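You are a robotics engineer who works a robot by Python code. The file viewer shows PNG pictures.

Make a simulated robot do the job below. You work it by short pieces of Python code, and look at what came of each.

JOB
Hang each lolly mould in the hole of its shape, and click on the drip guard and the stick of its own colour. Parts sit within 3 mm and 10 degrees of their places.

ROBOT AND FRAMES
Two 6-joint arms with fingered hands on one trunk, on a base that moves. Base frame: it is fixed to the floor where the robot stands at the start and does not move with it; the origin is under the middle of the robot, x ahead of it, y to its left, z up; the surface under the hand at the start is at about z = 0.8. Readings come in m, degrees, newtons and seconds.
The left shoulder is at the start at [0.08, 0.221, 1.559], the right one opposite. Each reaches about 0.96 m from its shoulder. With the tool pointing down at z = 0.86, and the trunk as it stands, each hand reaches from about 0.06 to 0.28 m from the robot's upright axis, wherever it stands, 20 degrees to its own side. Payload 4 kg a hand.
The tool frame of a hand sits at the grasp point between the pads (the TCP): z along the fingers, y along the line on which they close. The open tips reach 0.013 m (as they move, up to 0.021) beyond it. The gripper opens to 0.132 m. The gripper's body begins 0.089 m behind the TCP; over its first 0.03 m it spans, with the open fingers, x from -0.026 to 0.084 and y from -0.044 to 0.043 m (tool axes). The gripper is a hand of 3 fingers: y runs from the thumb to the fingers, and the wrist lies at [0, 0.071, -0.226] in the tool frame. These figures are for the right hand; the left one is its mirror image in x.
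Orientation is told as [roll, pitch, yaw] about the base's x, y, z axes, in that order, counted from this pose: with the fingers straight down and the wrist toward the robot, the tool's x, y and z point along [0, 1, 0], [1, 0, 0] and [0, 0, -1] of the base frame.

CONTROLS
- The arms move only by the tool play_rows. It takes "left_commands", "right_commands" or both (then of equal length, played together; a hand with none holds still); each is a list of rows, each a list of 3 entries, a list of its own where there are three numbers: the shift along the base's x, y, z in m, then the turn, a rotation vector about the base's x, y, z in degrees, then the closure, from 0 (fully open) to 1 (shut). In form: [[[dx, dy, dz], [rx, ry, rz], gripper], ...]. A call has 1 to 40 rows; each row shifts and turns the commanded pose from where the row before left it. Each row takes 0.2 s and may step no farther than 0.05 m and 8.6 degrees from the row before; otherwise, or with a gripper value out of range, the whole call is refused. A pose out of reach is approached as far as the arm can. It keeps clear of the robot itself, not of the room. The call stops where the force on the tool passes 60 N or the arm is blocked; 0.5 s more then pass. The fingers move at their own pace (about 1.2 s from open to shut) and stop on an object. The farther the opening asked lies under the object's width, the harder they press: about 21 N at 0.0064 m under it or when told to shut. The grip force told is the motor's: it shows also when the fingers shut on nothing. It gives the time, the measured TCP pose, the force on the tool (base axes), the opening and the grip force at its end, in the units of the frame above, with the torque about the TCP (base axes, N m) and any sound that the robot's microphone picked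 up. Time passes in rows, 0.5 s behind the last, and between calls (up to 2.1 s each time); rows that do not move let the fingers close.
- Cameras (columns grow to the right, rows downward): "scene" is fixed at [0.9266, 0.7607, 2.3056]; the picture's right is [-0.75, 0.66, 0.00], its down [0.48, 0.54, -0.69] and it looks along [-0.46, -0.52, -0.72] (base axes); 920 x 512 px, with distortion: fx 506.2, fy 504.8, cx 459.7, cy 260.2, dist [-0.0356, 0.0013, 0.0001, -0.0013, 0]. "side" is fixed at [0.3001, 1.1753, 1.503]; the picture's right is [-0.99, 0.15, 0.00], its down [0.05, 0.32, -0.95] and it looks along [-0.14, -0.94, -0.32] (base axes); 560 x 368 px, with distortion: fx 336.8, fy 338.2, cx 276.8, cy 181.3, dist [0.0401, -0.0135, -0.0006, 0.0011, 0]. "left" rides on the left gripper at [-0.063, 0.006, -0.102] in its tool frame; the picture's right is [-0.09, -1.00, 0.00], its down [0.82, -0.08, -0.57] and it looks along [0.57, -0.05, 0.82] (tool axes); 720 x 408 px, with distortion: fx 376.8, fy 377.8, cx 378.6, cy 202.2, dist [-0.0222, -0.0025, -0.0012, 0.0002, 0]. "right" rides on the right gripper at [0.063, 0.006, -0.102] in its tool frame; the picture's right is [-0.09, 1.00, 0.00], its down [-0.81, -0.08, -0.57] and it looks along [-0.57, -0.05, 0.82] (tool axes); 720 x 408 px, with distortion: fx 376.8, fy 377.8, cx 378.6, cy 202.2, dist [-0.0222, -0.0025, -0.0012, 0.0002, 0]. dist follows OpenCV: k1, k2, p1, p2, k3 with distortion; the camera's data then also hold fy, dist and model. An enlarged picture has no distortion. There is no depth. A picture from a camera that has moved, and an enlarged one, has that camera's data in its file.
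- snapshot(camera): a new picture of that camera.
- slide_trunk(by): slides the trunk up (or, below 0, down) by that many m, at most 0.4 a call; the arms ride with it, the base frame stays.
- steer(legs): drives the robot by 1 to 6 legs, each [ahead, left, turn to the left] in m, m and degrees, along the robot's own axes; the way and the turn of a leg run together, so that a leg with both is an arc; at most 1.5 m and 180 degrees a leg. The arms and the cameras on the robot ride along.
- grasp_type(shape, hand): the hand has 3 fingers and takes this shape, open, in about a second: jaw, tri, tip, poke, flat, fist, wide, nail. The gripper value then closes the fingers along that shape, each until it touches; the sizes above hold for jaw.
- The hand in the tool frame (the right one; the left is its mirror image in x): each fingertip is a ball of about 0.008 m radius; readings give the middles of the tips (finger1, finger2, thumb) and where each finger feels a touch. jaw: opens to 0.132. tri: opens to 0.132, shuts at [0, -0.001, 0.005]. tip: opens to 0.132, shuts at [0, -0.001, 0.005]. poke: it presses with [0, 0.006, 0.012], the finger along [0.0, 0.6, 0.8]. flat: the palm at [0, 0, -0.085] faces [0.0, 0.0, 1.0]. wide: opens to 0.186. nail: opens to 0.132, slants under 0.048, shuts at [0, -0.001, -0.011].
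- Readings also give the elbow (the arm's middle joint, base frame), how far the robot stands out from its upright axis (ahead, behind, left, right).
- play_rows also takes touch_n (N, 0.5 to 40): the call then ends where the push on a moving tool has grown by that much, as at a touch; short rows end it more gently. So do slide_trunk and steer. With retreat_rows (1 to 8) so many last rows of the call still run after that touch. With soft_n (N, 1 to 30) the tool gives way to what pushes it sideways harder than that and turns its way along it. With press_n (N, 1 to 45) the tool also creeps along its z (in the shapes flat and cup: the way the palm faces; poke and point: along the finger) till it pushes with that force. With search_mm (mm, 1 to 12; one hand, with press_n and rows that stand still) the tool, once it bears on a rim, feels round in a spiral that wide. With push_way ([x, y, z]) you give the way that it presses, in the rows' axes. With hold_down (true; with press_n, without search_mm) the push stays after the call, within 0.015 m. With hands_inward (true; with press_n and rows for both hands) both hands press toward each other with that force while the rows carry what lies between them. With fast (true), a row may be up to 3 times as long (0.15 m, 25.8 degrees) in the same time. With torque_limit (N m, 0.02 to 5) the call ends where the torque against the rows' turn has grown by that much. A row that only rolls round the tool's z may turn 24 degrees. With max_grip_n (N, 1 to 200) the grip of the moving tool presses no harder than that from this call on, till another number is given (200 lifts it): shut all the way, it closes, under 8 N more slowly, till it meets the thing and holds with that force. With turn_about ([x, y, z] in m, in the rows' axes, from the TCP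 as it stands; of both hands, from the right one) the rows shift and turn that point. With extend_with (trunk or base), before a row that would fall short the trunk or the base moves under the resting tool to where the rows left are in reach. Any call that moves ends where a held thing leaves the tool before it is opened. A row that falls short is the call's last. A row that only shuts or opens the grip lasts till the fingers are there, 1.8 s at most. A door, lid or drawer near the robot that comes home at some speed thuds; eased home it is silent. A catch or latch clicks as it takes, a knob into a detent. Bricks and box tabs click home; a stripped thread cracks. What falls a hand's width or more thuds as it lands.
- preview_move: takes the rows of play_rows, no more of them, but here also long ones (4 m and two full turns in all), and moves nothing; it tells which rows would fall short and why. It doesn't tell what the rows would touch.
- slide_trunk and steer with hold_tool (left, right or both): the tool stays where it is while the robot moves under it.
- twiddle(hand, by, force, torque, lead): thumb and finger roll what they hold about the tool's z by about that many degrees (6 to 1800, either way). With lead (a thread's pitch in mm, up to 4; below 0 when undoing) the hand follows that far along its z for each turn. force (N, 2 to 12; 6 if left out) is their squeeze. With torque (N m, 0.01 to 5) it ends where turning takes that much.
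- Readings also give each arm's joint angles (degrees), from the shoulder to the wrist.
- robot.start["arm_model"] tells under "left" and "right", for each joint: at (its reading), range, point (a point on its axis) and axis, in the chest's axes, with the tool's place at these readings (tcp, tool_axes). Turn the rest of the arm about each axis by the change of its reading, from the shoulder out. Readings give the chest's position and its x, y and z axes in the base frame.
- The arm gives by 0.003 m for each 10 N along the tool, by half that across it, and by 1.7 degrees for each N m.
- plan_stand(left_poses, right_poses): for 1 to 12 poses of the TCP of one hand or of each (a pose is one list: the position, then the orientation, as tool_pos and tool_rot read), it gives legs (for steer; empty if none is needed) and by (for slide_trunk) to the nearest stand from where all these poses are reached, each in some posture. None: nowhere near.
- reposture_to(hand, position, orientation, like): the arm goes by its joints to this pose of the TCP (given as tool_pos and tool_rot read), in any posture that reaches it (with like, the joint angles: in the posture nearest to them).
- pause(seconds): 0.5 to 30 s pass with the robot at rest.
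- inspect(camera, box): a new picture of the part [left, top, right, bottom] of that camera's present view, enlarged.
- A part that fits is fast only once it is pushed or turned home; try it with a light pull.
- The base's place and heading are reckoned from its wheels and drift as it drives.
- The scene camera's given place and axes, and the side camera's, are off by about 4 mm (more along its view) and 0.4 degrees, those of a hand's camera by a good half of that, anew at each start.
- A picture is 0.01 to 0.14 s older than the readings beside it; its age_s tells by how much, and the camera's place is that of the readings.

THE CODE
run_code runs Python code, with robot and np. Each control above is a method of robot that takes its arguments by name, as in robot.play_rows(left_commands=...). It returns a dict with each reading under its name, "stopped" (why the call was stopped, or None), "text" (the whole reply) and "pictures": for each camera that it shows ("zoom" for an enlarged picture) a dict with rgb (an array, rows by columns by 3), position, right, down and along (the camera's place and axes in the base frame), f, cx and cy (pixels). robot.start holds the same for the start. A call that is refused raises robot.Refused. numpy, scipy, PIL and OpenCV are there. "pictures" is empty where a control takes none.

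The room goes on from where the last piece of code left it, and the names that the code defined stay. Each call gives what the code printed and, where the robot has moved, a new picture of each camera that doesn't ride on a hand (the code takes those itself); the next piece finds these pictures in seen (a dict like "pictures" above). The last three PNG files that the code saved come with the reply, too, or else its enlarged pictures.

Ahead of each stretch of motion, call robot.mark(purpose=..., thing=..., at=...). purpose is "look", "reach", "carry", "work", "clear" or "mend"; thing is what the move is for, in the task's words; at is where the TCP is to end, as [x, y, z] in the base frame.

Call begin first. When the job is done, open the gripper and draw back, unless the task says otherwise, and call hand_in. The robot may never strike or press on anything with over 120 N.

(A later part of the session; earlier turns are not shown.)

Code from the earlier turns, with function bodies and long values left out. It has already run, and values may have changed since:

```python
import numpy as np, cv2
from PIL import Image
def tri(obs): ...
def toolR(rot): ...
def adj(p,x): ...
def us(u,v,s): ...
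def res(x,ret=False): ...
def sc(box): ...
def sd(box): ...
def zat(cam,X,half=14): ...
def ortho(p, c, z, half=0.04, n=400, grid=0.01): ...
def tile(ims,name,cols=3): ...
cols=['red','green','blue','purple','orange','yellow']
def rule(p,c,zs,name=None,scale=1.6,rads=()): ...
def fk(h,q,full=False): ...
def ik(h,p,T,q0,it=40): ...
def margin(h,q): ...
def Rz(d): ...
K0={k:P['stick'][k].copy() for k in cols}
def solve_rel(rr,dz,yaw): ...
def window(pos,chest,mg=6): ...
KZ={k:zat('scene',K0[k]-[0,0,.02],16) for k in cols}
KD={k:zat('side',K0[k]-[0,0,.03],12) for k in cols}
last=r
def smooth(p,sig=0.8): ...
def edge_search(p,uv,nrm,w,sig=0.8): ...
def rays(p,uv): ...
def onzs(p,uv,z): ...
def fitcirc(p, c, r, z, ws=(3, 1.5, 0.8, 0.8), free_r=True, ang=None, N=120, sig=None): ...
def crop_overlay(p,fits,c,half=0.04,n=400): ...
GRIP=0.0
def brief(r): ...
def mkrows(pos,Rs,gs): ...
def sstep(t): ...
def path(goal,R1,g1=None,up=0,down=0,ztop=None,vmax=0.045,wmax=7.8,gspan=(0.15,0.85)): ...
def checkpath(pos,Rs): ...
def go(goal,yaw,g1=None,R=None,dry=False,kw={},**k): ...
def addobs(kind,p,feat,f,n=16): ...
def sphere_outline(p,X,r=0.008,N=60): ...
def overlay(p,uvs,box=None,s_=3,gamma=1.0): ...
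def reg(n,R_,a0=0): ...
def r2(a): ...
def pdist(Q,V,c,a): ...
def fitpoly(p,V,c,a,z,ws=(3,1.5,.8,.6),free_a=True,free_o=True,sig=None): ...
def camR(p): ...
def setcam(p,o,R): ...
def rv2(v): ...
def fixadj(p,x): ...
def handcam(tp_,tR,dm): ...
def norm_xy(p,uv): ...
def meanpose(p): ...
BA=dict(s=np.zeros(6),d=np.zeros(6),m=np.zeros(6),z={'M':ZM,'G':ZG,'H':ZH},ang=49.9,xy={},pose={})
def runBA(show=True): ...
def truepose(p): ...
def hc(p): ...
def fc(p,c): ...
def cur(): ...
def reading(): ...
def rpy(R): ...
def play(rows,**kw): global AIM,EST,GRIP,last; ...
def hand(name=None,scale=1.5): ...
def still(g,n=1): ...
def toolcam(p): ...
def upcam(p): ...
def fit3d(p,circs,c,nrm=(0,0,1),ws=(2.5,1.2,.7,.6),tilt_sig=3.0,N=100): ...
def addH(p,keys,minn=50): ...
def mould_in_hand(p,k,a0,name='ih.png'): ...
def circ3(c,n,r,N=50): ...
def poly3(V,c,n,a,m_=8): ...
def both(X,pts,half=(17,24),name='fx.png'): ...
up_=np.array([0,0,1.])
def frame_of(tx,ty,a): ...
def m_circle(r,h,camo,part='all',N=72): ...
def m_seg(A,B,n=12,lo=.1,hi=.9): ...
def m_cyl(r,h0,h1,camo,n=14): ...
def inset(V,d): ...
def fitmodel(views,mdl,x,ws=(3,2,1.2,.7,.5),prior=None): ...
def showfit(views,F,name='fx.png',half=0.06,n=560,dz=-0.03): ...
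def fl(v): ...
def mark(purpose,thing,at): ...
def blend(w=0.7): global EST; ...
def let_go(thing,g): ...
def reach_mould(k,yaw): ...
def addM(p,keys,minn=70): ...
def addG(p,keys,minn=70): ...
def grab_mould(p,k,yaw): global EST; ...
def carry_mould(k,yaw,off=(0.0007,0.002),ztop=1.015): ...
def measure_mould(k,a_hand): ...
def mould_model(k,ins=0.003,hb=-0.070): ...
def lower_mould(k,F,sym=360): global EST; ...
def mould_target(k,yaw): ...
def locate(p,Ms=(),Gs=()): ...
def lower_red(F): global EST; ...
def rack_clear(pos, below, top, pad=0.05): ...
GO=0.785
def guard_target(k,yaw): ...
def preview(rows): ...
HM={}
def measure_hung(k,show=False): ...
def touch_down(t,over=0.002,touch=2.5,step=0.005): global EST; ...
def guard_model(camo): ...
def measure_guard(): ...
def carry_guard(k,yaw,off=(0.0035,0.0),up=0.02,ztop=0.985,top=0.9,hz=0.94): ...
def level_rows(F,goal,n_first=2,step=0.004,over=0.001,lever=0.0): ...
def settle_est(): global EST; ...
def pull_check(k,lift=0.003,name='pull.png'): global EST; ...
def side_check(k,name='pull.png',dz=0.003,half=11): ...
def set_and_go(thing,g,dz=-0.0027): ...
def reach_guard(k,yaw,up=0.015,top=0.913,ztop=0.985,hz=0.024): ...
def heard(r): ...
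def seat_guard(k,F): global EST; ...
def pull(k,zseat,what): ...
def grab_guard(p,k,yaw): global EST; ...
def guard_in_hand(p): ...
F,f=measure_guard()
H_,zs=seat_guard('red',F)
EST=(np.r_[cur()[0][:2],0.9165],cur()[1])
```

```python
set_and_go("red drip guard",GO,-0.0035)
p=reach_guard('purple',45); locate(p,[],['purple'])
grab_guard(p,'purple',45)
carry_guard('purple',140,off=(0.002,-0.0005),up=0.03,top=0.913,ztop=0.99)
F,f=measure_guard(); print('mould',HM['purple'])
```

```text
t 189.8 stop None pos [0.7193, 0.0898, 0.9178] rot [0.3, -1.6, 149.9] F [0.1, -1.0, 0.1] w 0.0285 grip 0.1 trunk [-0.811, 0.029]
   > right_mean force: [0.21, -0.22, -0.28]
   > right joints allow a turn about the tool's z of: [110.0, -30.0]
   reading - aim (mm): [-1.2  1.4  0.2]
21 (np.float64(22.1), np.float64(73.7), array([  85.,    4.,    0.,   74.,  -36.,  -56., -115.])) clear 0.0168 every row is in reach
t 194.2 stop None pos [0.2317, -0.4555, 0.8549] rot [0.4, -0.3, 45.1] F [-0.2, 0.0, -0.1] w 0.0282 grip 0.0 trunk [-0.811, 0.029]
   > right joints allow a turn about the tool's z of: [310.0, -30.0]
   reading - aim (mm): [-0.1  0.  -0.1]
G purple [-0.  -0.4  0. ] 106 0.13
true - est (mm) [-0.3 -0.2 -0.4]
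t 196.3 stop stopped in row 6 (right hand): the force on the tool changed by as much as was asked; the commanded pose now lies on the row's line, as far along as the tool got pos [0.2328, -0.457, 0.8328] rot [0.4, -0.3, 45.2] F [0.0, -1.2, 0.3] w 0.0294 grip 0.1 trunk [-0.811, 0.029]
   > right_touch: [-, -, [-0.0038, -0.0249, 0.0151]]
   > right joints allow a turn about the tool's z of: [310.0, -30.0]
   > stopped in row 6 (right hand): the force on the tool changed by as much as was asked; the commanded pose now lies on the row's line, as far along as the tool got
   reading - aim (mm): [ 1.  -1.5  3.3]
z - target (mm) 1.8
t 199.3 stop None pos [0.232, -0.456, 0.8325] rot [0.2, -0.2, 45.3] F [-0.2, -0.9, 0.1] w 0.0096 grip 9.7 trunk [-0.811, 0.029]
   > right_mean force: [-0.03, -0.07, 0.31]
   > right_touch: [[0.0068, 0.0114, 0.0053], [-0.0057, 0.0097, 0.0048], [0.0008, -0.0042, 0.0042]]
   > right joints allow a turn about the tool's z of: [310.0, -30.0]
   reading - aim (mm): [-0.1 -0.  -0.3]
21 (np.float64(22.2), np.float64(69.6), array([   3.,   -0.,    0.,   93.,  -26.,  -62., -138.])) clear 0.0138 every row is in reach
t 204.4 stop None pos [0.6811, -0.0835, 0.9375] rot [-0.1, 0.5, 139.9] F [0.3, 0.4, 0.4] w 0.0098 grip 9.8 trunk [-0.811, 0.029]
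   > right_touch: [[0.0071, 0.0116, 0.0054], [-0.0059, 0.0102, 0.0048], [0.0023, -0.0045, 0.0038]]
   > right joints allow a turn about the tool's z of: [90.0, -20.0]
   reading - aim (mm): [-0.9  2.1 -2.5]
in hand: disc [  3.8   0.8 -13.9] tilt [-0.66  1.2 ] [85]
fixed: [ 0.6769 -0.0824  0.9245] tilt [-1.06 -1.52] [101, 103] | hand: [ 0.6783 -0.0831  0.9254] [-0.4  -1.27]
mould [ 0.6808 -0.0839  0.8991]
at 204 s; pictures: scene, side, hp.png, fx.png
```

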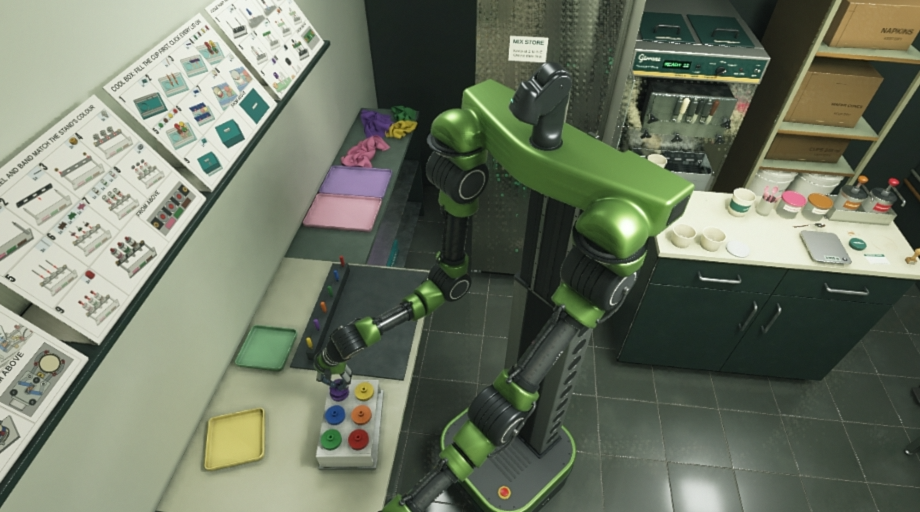

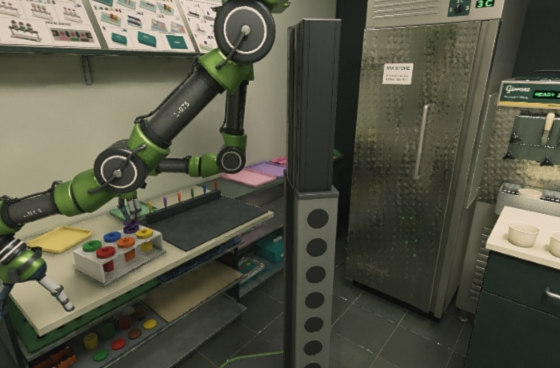

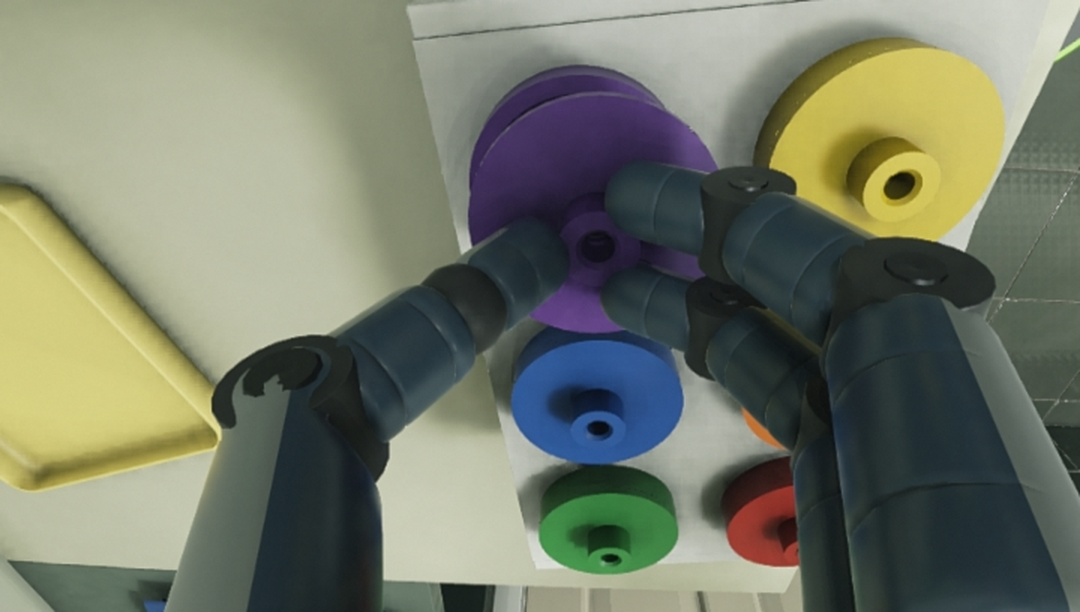

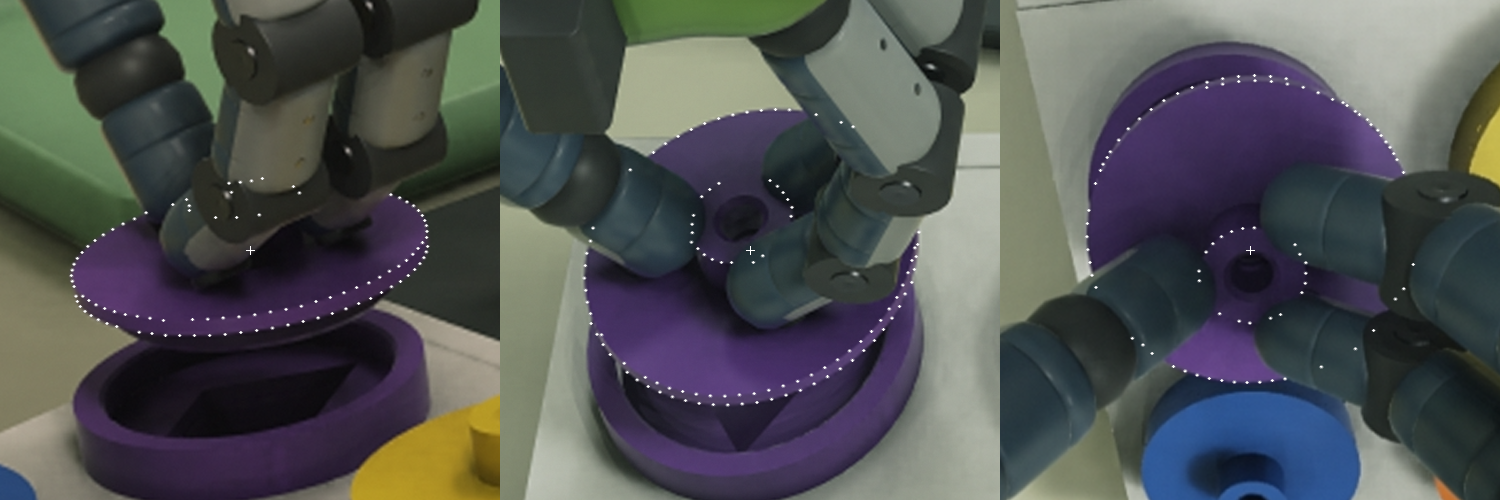

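```python
H_,zs=seat_guard('purple',F); assert H_
pull('purple',zs,'drip guard'); a=side_check('purple')
# sticks: origin at the handle's lower shoulder
def stick_model(shaft=0.013,top=0.035,tip=False):
    def mdl(camo):
        parts=[m_cyl(.007,0,top,camo,22),m_cyl(.003,-shaft,-0.003 if camo[2]<np.hypot(*camo[:2])*.7 else -0.008,camo,max(6,int(shaft*500))),m_circle(.007,0,camo,'near',24)]
        return np.vstack([q[0] for q in parts]),np.vstack([q[1] for q in parts])
    return mdl
KS={}; ims=[]
for k in cols:
    vs=[fc(KD[k],'d'),fc(KZ[k],'s')]; x=np.r_[K0[k][:2]+[.0015,.0008],0.8675,0,0,0]
    F_=max([fitmodel(vs,stick_model(),x+[dx,dy,0,0,0,0],ws=(2,1.2,.7,.5),prior=(x,np.array([.005,.005,.003,.1,.1,.01]))) for dx in(-.001,.001) for dy in(-.002,0,.002)],key=lambda F:sum(F['n']))
    KS[k]=F_; print(k,F_['c'],np.round(F_['tilt'],2),F_['n'])
    ims.append(np.vstack([crop_overlay(q,[o],F_['c']+[0,0,.012],0.035,260) for q,o in zip(vs,F_['views'])]))
Image.fromarray(np.hstack(ims)).save('fit.png')
```

```text
shift (mm) [  4.1  -1.1 -23.4] level [-1.52  1.06  0.  ]
t 206.1 stop None pos [0.6859, -0.0871, 0.917] rot [1.4, 0.3, 139.9] F [-0.3, 1.0, 2.5] w 0.0096 grip 9.8 trunk [-0.811, 0.029]
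   > right_touch: [[0.0064, 0.0127, 0.0064], [-0.006, 0.01, 0.0038], [0.0009, -0.0053, 0.0046]]
   > right joints allow a turn about the tool's z of: [100.0, -20.0]
   reading - aim (mm): [ 0.  -1.   1.1]
over the seat (mm) 0.1
t 207.5 stop None pos [0.6855, -0.0861, 0.9146] rot [1.6, 0.3, 139.9] F [-4.8, 0.3, 12.8] w 0.0095 grip 10.1 trunk [-0.811, 0.029]
   > right_touch: [[0.0073, 0.0125, 0.0087], [-0.0071, 0.0103, 0.0056], [-0.0001, -0.0045, 0.006]]
   > right joints allow a turn about the tool's z of: [110.0, -20.0]
   > heard: snap
   reading - aim (mm): [-0.4  0.3  4.7]
HEARD ['heard: snap']
t 208.6 stop None pos [0.687, -0.0867, 0.9203] rot [1.5, 0.4, 139.8] F [-0.3, 0.7, -0.5] w 0.0086 grip 9.8 trunk [-0.811, 0.029]
   > right_mean force: [-0.78, 0.45, -0.11]
   > right_touch: [[0.0064, 0.0123, 0.0046], [-0.0067, 0.01, 0.0044], [0.002, -0.004, 0.005]]
   > right joints allow a turn about the tool's z of: [100.0, -20.0]
   reading - aim (mm): [ 1.1 -0.3 -0.1]
red [ 0.367  -0.5758  0.8682] [-0.57 -1.7 ] [47, 62]
green [ 0.483  -0.4722  0.8683] [ 0.03 -0.26] [67, 64]
blue [ 0.425  -0.524   0.8683] [-0.07 -0.42] [60, 62]
purple [ 0.5991 -0.3678  0.8682] [-0.04 -0.05] [67, 66]
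orange [ 0.5411 -0.4199  0.8683] [ 0.14 -0.06] [68, 66]
yellow [ 0.6571 -0.316   0.8681] [ 0.1  -0.11] [68, 66]
at 209 s; pictures: scene, side, pull.png, fit.png
```

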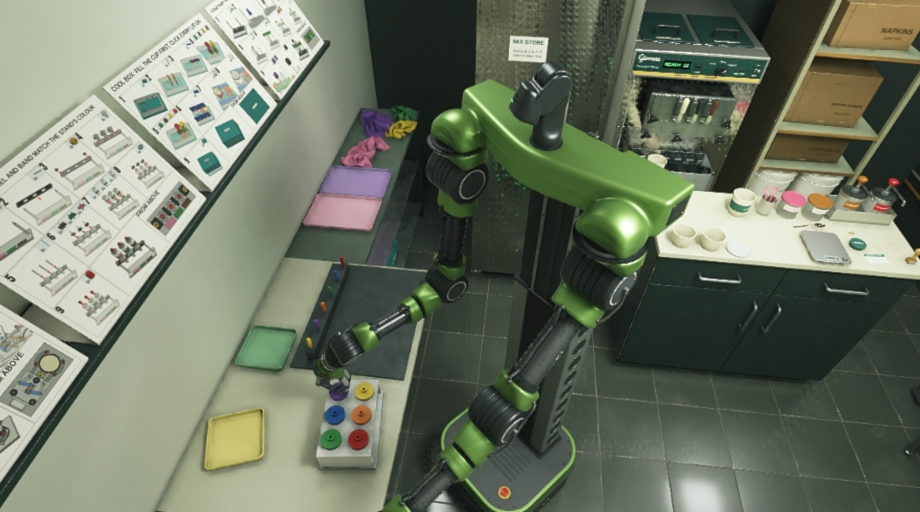

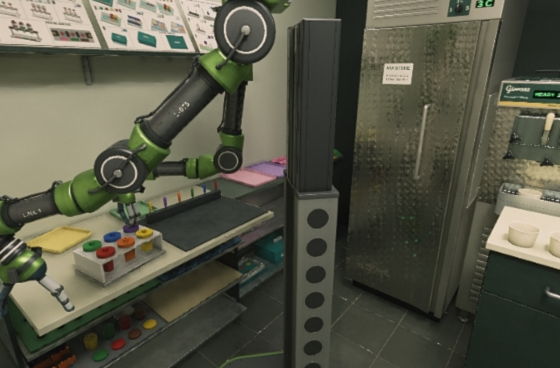

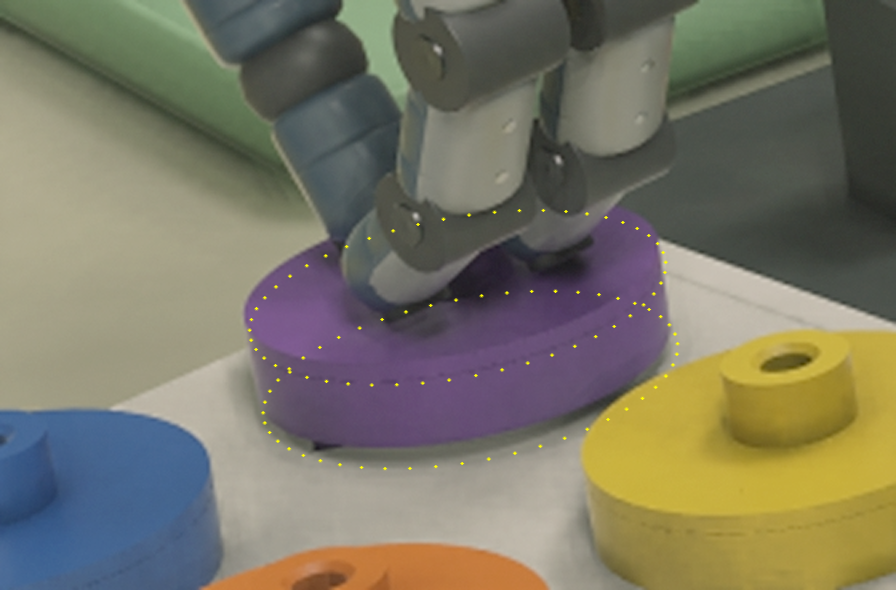

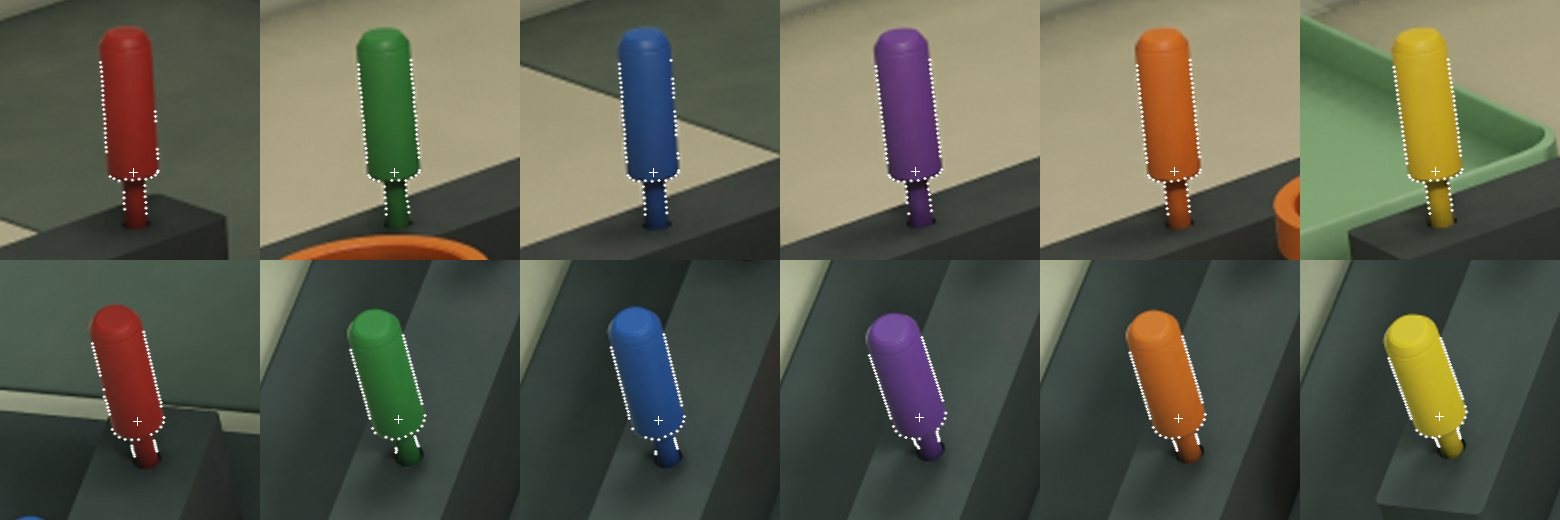

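```python
KP={k:np.r_[KS[k]['c'][:2]+0.018*KS[k]['n_'][:2]*(k!='red'),0.8682] for k in cols}
GH=0.0225   # TCP over the handle's shoulder
def stick_target(k,yaw): return KP[k]+[0,0,GH]-toolR([0,0,yaw])@[0,0.003,0]
def reach_stick(k,yaw,up=0.015,top=0.913,ztop=0.985,hz=0.04):
    t=stick_target(k,yaw); mark("reach",k+" stick",t)
    pos,Rs,gs=path(t+[0,0,hz],toolR([0,0,yaw]),GO,up=up,ztop=ztop); ck=checkpath(pos,Rs); cl=rack_clear(pos,0.015,top,0.035); rows=mkrows(pos,Rs,gs)+still(GO,1)
    pv=preview(rows+[[[0,0,-hz],[0,0,0],GO]]); print(len(rows),ck,'clear',cl,pv); assert ck[0]>2 and cl>0.006 and pv.startswith('every')
    play(rows); blend(); return hand('hp')
def see_stick(p,k):
    """where the stick stands in the hand camera: returns the correction to the hand's estimated place"""
    h=setcam(p,*handcam(*cur(),BA['m'])); x=np.r_[KP[k],0,0,0]
    def mdl(camo):
        parts=[m_cyl(.007,0,.035,camo,16),m_circle(.007,0,camo,'near',24),m_circle(.007,.035,camo,'far',24)]
        return np.vstack([q[0] for q in parts]),np.vstack([q[1] for q in parts])
    F_=max([fitmodel([h],mdl,x+[dx,dy,0,0,0,0],ws=(1.5,1,.6),prior=(x,np.array([.005,.005,.0002,.002,.002,.01]))) for dx in(-.002,0,.002) for dy in(-.002,0,.002)],key=lambda F:sum(F['n']))
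    d=F_['c']-KP[k]; print('stick seen off (mm)',np.round(d*1000,1),F_['n'])
    Image.fromarray(crop_overlay(h,F_['views'],F_['c']+[0,0,.018],0.04,450)).save('fit.png'); return d
set_and_go("purple drip guard",GO,-0.0033)
p=reach_stick('green',75); d=see_stick(p,'green')
HG={}
def measure_cap(k):
    x=np.r_[HM[k][:2],0.902,0,0,0]
    vs=[fc(zat('side',x[:3],12),'d'),fc(zat('scene',x[:3],17),'s')]
    def mdl(camo):
        parts=[m_circle(.0295,0,camo),m_circle(.0295,-.014,camo,'near'),m_circle(.009,.010,camo,N=30)]
        return np.vstack([q[0] for q in parts]),np.vstack([q[1] for q in parts])
    F_=fitmodel(vs,mdl,x,ws=(2,1.2,.7,.5)); HG[k]=F_['c']
    print(k,'disc',F_['c'],'off hole (mm)',np.round((F_['c']-np.r_[BA['xy']['H',k],BA['z']['H']+.014])*1000,1),'tilt',np.round(F_['tilt'],1),F_['n']); return vs,F_
for k in cols: measure_cap(k)
```

```text
t 210.0 stop None pos [0.686, -0.0873, 0.9173] rot [1.3, 0.3, 139.9] F [-0.2, -0.3, 0.3] w 0.0292 grip 0.0 trunk [-0.811, 0.029]
   > right_mean force: [-0.59, 0.13, 0.29]
   > right joints allow a turn about the tool's z of: [100.0, -20.0]
   reading - aim (mm): [-0.2 -0.8  0.3]
14 (np.float64(34.1), np.float64(74.9), array([  57.,   14.,    0.,   75.,  -32.,  -63., -124.])) clear 0.0186 every row is in reach
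t 214.1 stop None pos [0.4808, -0.4739, 0.9303] rot [0.2, 0.0, 75.2] F [0.4, 0.3, -0.8] w 0.0287 grip 0.1 trunk [-0.811, 0.029]
   > right joints allow a turn about the tool's z of: [310.0, -30.0]
   reading - aim (mm): [-1.4  1.2 -0.4]
stick seen off (mm) [-0.  -0.3  1.6] [51]
red disc [0.721  0.086  0.9022] off hole (mm) [-0.4  0.3  0.2] tilt [-0.1 -0.1] [119, 129]
green disc [0.7813 0.0344 0.9019] off hole (mm) [ 0.2 -1.1 -0. ] tilt [-0. -0.] [103, 131]
blue disc [ 0.7316 -0.0242  0.902 ] off hole (mm) [ 0.7 -0.2  0.1] tilt [ 0.1 -0. ] [103, 133]
purple disc [ 0.6814 -0.0836  0.9023] off hole (mm) [0.7 0.1 0.3] tilt [ 0.  -0.1] [101, 131]
orange disc [0.6717 0.0268 0.9019] off hole (mm) [ 0.4  0.8 -0. ] tilt [-0.1 -0. ] [109, 132]
yellow disc [ 0.6213 -0.0337  0.9022] off hole (mm) [ 0.3 -0.1  0.3] tilt [-0.   0.1] [116, 135]
at 214 s; pictures: scene, side, hp.png, fit.png
```

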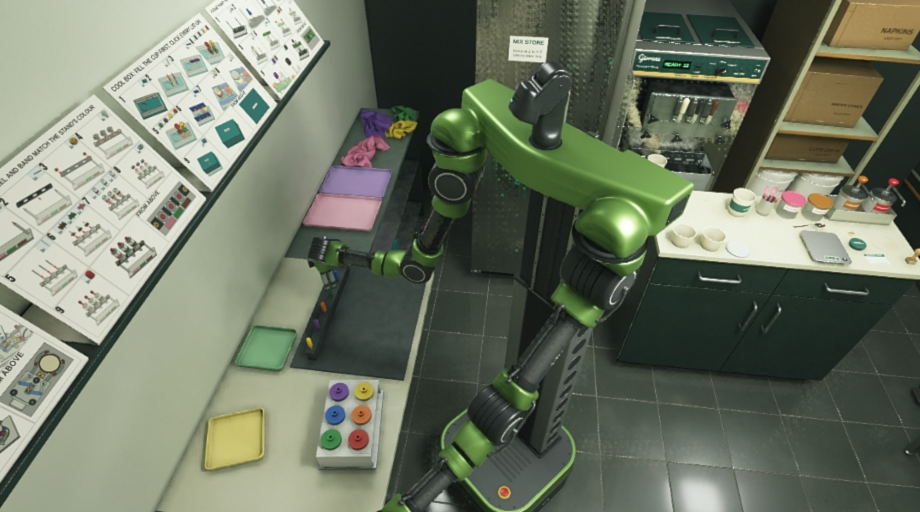

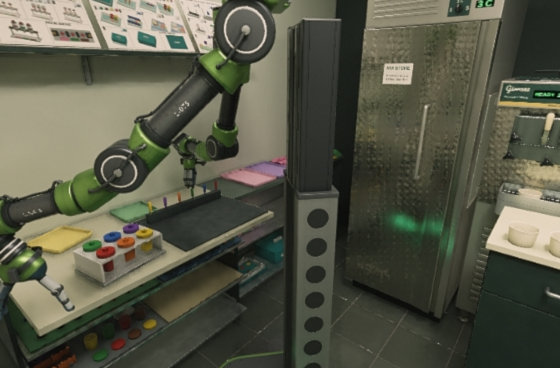

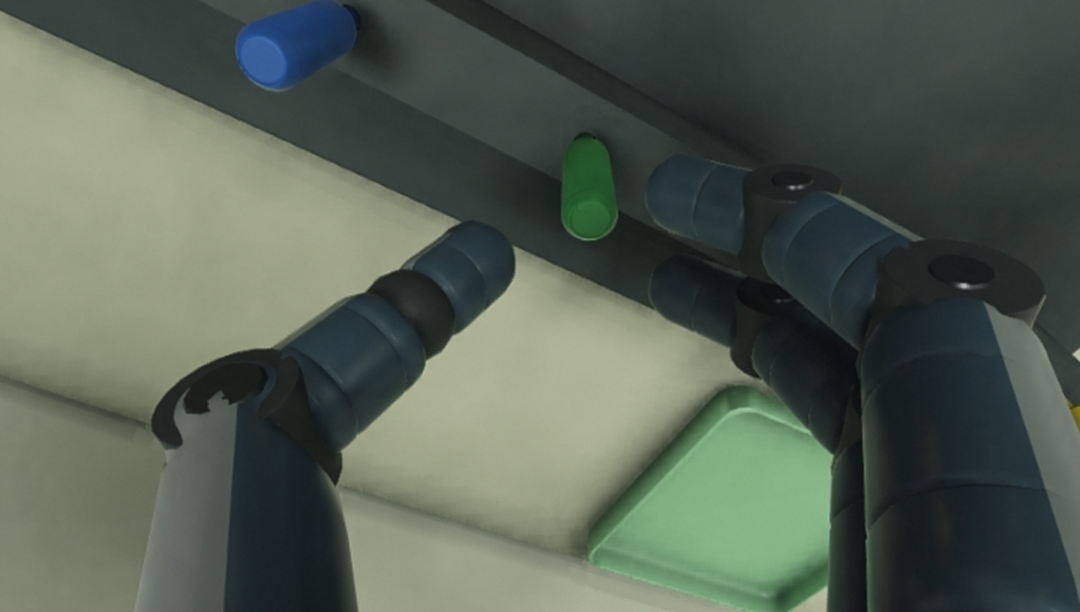

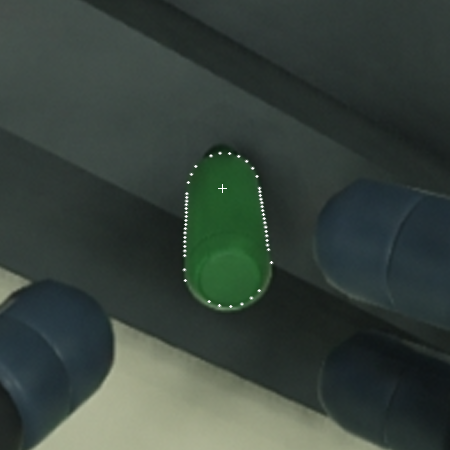

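```python
def grab_stick(k,yaw,d,force=12):
    global EST
    EST=(cur()[0]-0.7*np.r_[d[:2],0],cur()[1])
    pos,Rs,gs=path(stick_target(k,yaw),toolR([0,0,yaw]),down=0.028)
    play(mkrows(pos,Rs,gs)+still(GRIP,1)+still(1.0,4),max_grip_n=force); blend(); print(last['right_fingertips'])
grab_stick('green',75,d)
p=hand('hp'); a,b=both(KP['green']+[0,0,0.02],[circ3(KP['green'],up_,0.007,16)],half=(12,18))
```

```text
t 217.4 stop None pos [0.4836, -0.4758, 0.8909] rot [0.2, 0.0, 75.2] F [1.0, 0.2, 0.3] w 0.0054 grip 12.0 trunk [-0.811, 0.029]
   > right_mean force: [-0.13, 0.06, -0.11]
   > right_touch: [[0.0056, 0.0072, 0.0055], [-0.0061, 0.0066, 0.0042], [0.0004, -0.0028, 0.0036]]
   > right joints allow a turn about the tool's z of: [90.0, -30.0]
   reading - aim (mm): [ 1.4 -0.7  0.2]
[[0.0118, 0.0093, 0.0047], [-0.0112, 0.0093, 0.0042], [-0.0005, -0.0094, 0.0036]]
at 217 s; pictures: scene, side, hp.png, fx.png
```

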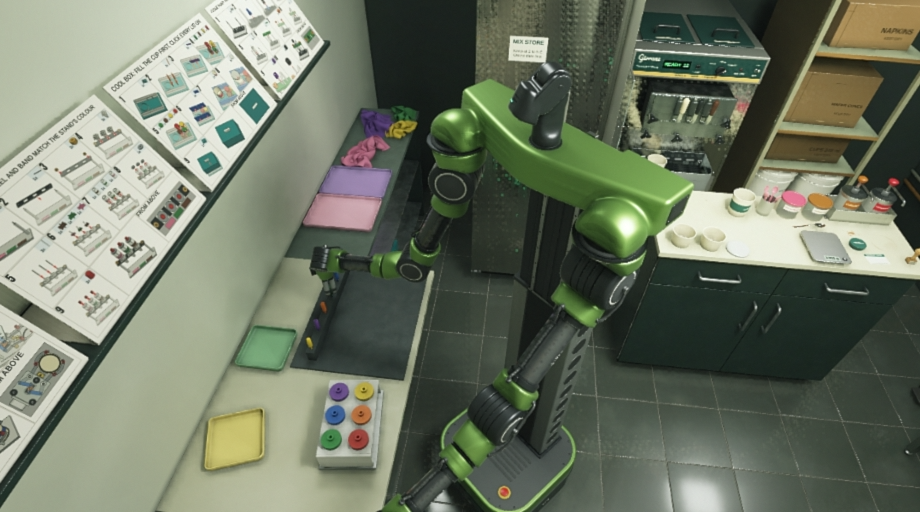

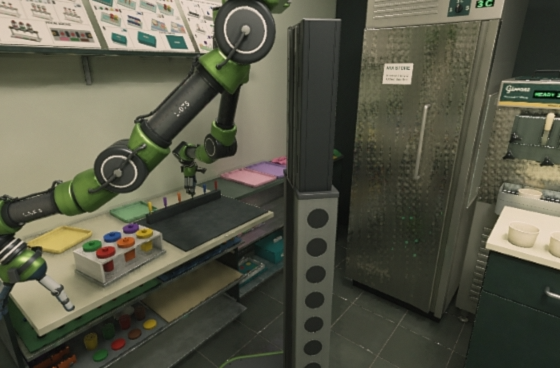

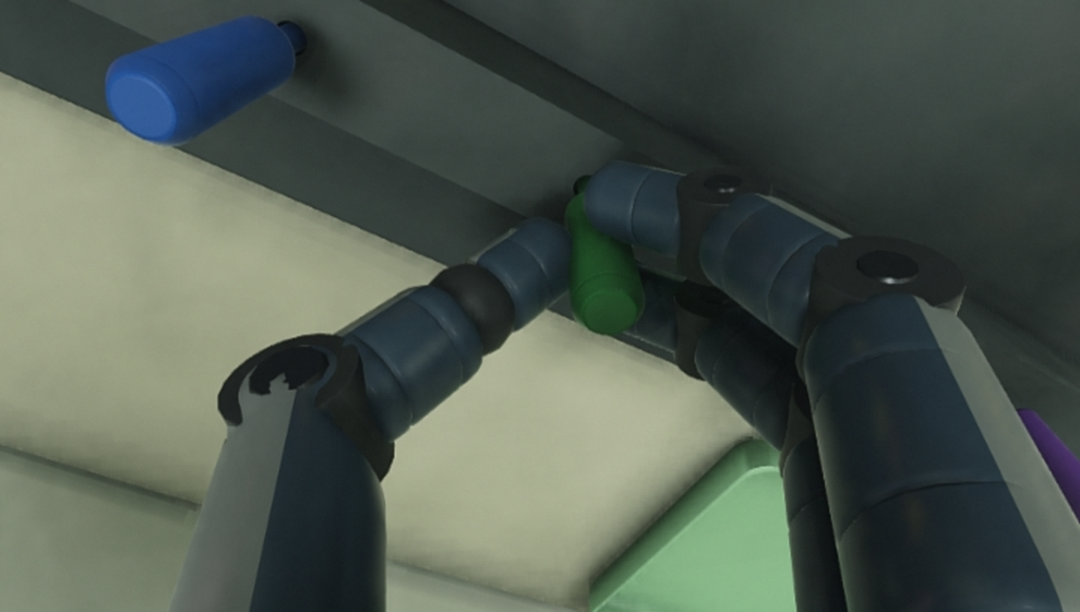

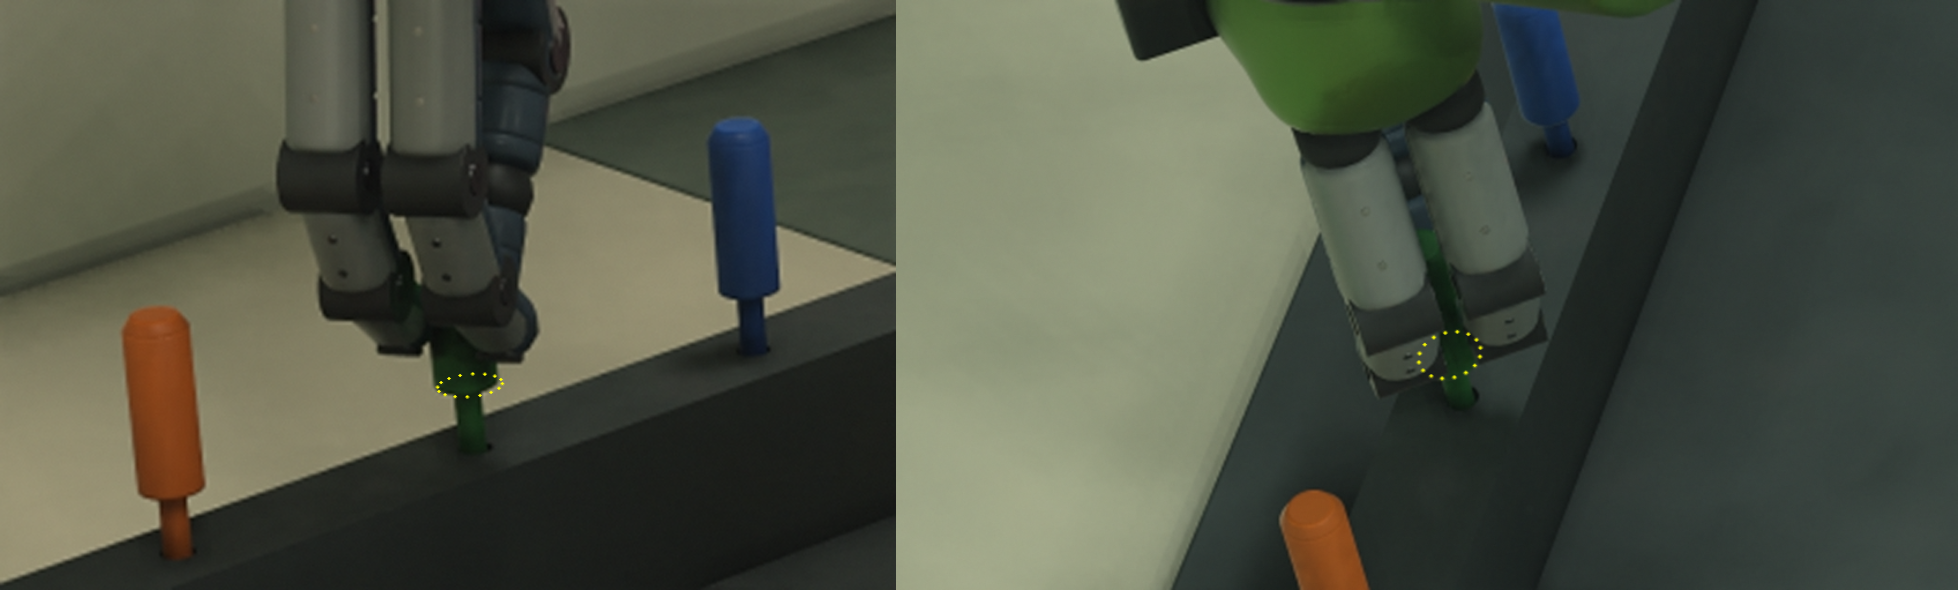

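```python
def carry_stick(k,yaw,off=(0.004,0.0),hz=1.006,ztop=1.045,avoid=()):
    hov=np.r_[HG[k][:2],hz]-Rz(yaw)@[off[0],off[1],0]
    mark("carry",k+" stick into the "+k+" drip guard",[hov[0],hov[1],0.912+GH])
    pos,Rs,gs=path(hov,toolR([0,0,yaw]),None,up=0.065,ztop=ztop,vmax=0.042); ck=checkpath(pos,Rs); cl=rack_clear(pos,GH+0.059,0.913,0.02); rows=mkrows(pos,Rs,gs)+still(1.0,1); pv=preview(rows)
    Pp=np.vstack([np.linspace(a,b,8) for a,b in zip(pos[:-1],pos[1:])]); near=min([np.linalg.norm(Pp[:,:2]-q[:2],axis=1).min() for q in avoid]+[9])
    print(len(rows),ck,'clear',cl,'nearest standing stick',round(near,3),pv); assert ck[0]>1 and cl>0.006 and pv.startswith('every') and near>0.018
    play(rows); blend()
carry_stick('green',145,avoid=[KP[k] for k in cols if k!='green'])
p=hand('hp'); T=cur(); X=T[0]+T[1]@[0,0.004,GH]
a,b=both(X-[0,0,0.028],[circ3(X,up_,0.007,16),circ3(HG['green']+[0,0,.01],up_,0.009,20)],half=(16,20))
```

```text
21 (np.float64(34.3), np.float64(67.1), array([ -11.,   17.,    0.,   83.,  -29.,  -72., -132.])) clear 0.0201 nearest standing stick 0.022 every row is in reach
t 220.5 stop stopped in row 14 (right hand): the held thing left the tool; the commanded pose is now the measured one pos [0.634, -0.2222, 1.0296] rot [0.5, 0.4, 109.5] F [-0.4, -1.4, 0.7] w 0.0023 grip 12.1 trunk [-0.811, 0.029]
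   > right_touch: [[0.006, 0.0125, -0.0032], [-0.007, 0.0122, -0.0026], -]
   > right joints allow a turn about the tool's z of: [60.0, -30.0]
   > stopped in row 14 (right hand): the held thing left the tool; the commanded pose is now the measured one
   reading - aim (mm): [-150.6 -254.3   23.6]
at 221 s; pictures: scene, side, hp.png, fx.png
```

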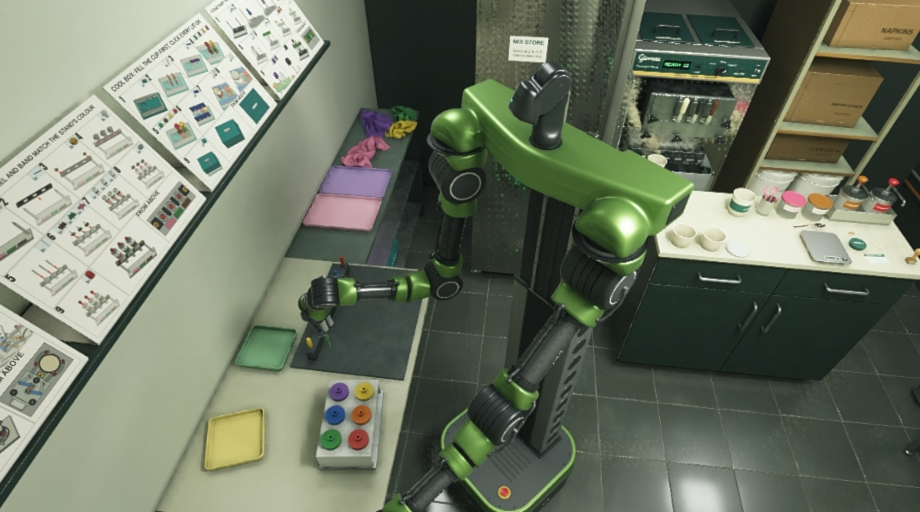

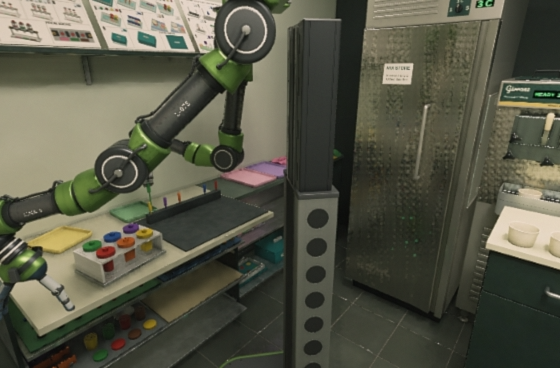

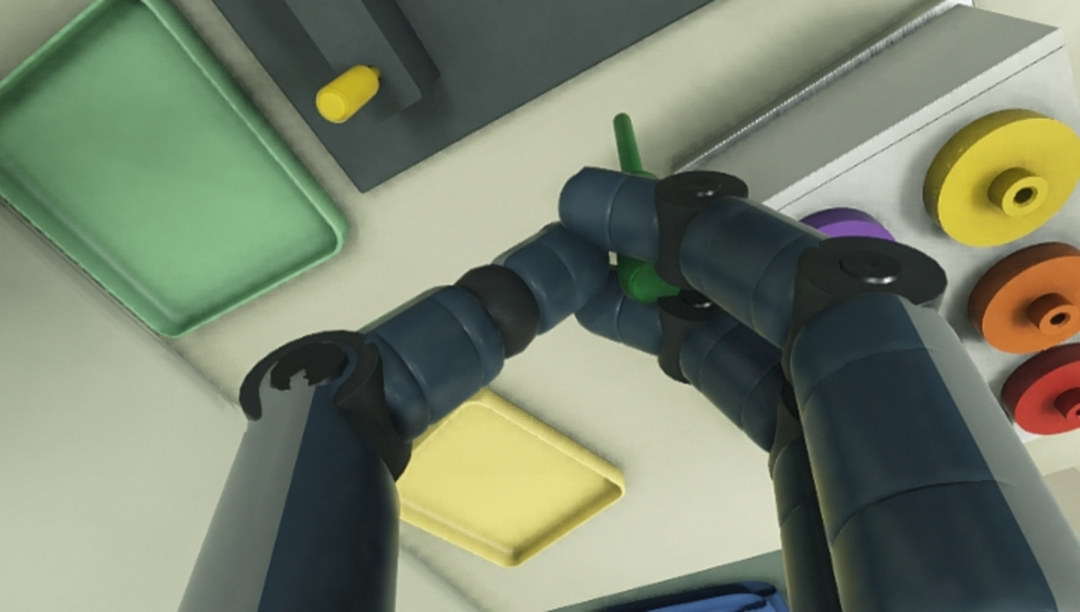

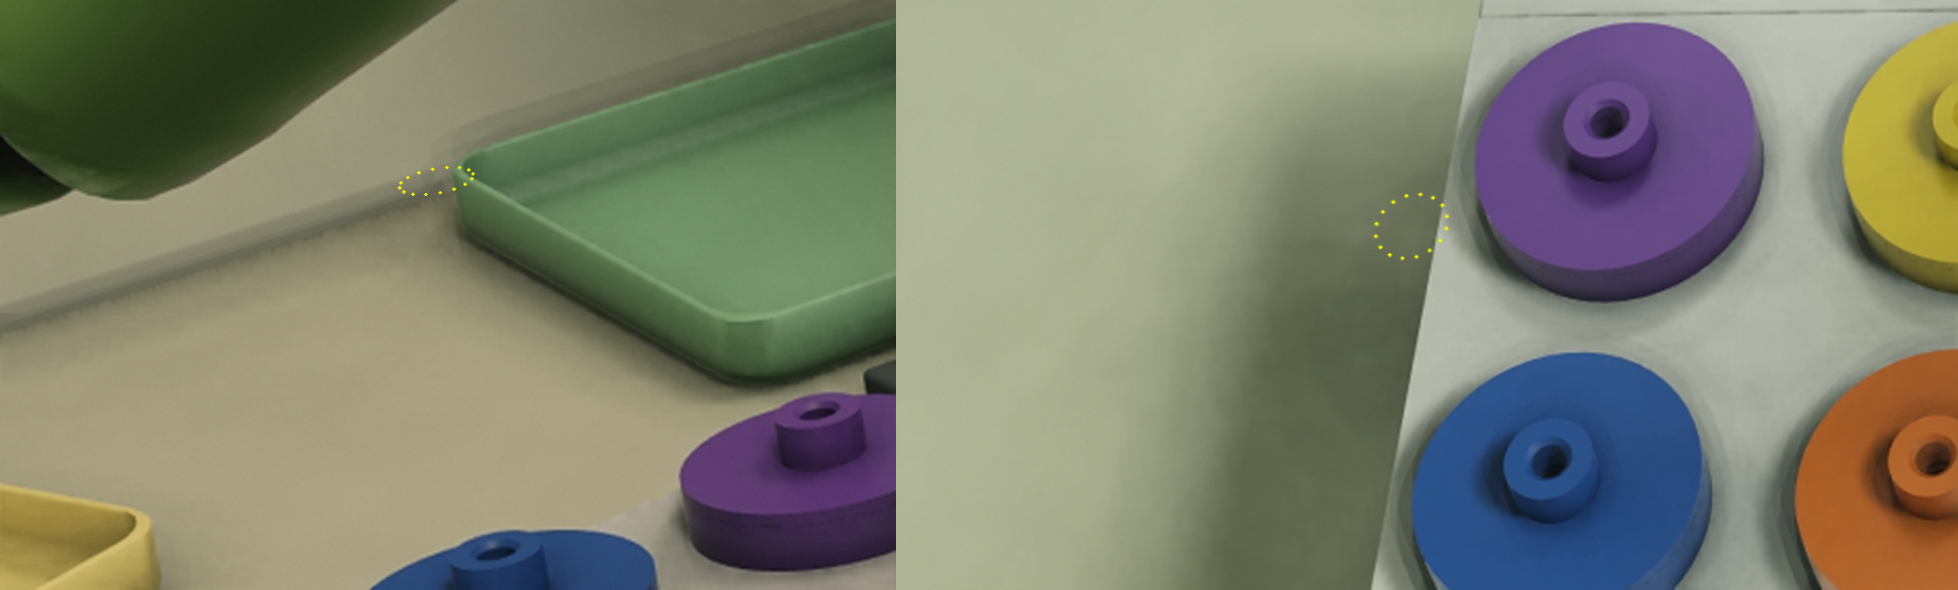

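```python
EST=meanpose(p); T=cur(); print(T[0],rpy(T[1]),last['right_fingertips'],last['right_touch'])
X=T[0]+T[1]@[0,0.013,0.02]
a,b=both(X-[0,0,0.015],[X[None]],half=(18,22))
z=robot.inspect(camera='right',box=[320,50,520,260])['pictures']['zoom']; Image.fromarray(overlay(z,[],s_=1.6,gamma=0.7)).save('hz.png')
```

```text
[ 0.6333 -0.223   1.029 ] [  0.5    0.37 109.4 ] [[0.0125, 0.0042, 0.0026], [-0.012, 0.0052, 0.0029], [0.0, -0.0034, 0.0011]] [[0.006, 0.0125, -0.0032], [-0.007, 0.0122, -0.0026], None]
at 221 s; pictures: fx.png, hz.png
```

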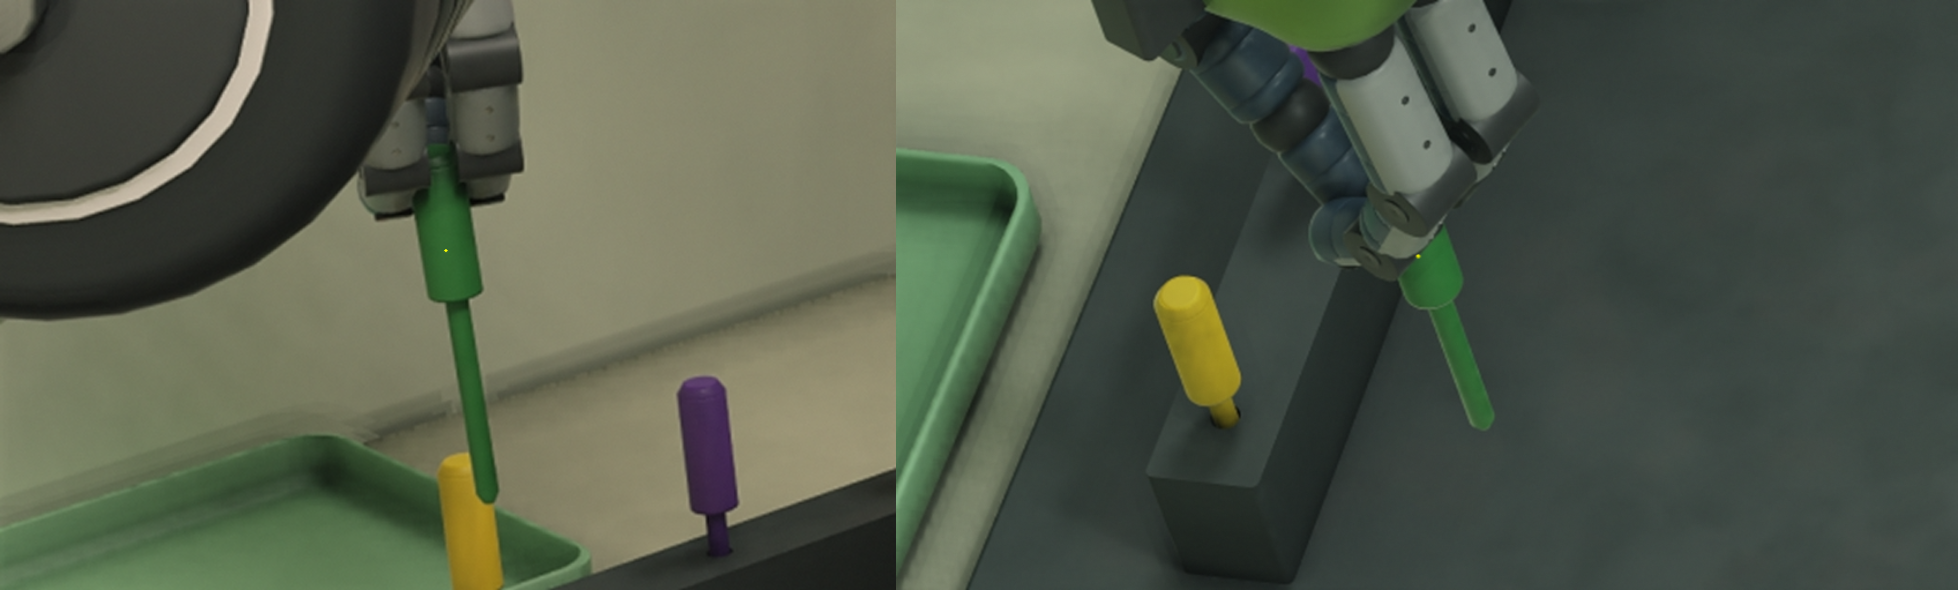

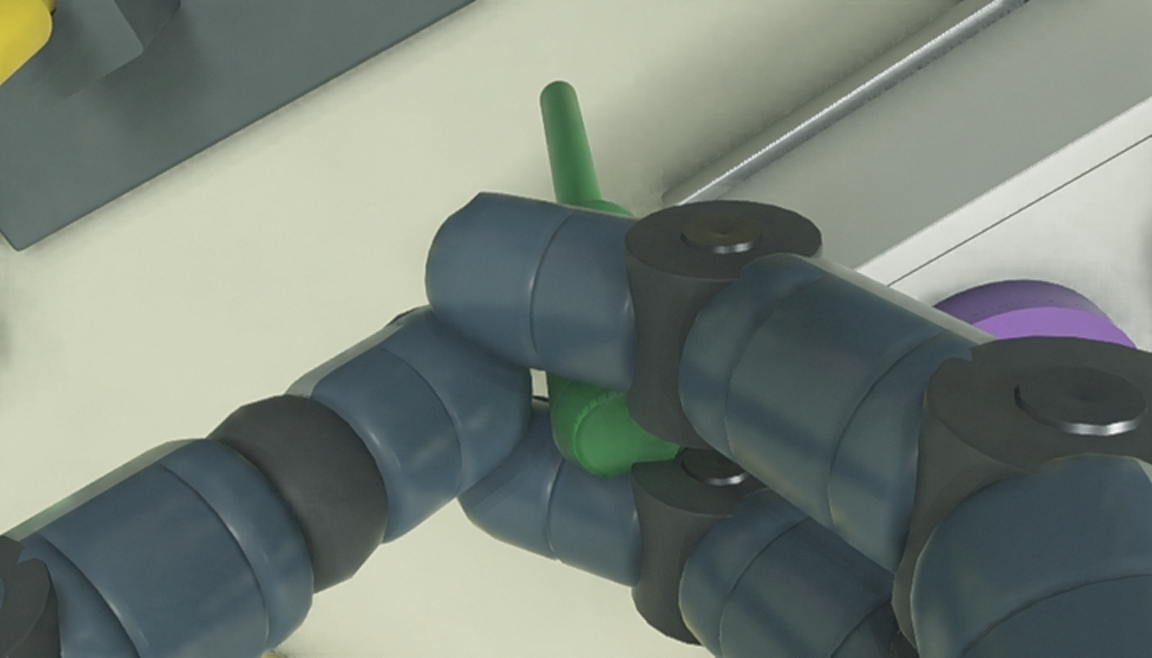

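```python
def held_model(L=0.055,top=0.012):
    def mdl(camo):
        parts=[m_cyl(.007,0,top,camo,10),m_cyl(.003,-L+.002,-0.004 if camo[2]<np.hypot(*camo[:2])*.7 else -0.009,camo,30),m_circle(.007,0,camo,'near',30)]
        return np.vstack([q[0] for q in parts]),np.vstack([q[1] for q in parts])
    return mdl
sB=590/511
sh,e1=tri([(a,*us(455,294,1.6)),(b,*us(1434-896,290,sB))]); tipp,e2=tri([(a,*us(488,501,1.6)),(b,*us(1485-896,425,sB))])
n0=(sh-tipp)/np.linalg.norm(sh-tipp); print(sh,tipp,np.linalg.norm(sh-tipp),e1,e2,np.degrees(n0[:2]))
F=fitmodel([a,b],held_model(),np.r_[sh,n0[:2],0],ws=(1.2,.7,.5),prior=(np.r_[sh,n0[:2],0],np.array([.003,.003,.002,.1,.1,.01])))
print(F['c'],F['tilt'],F['n']); showfit([a,b],F,dz=-0.015,half=0.05)
print('shoulder in tool',T[1].T@(F['c']-T[0]),'top in tool',T[1].T@(F['c']+0.04*F['n_']-T[0]),'len',(F['c']-tipp)@F['n_'])
```

```text
[ 0.628  -0.2091  0.997 ] [ 0.6263 -0.2099  0.9378] 0.05921992458020702 [np.float64(0.000512445509667001), np.float64(0.0005124455096671695)] [np.float64(7.855554331908827e-05), np.float64(7.855554331911613e-05)] [1.6672 0.722 ]
[ 0.6278 -0.2101  0.9973] [1.5282 0.5526] [80, 95]
shoulder in tool [0.0006 0.0142 0.0317] top in tool [-0.0002  0.0139 -0.0083] len 0.05950668058557199
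at 221 s; pictures: fx.png
```

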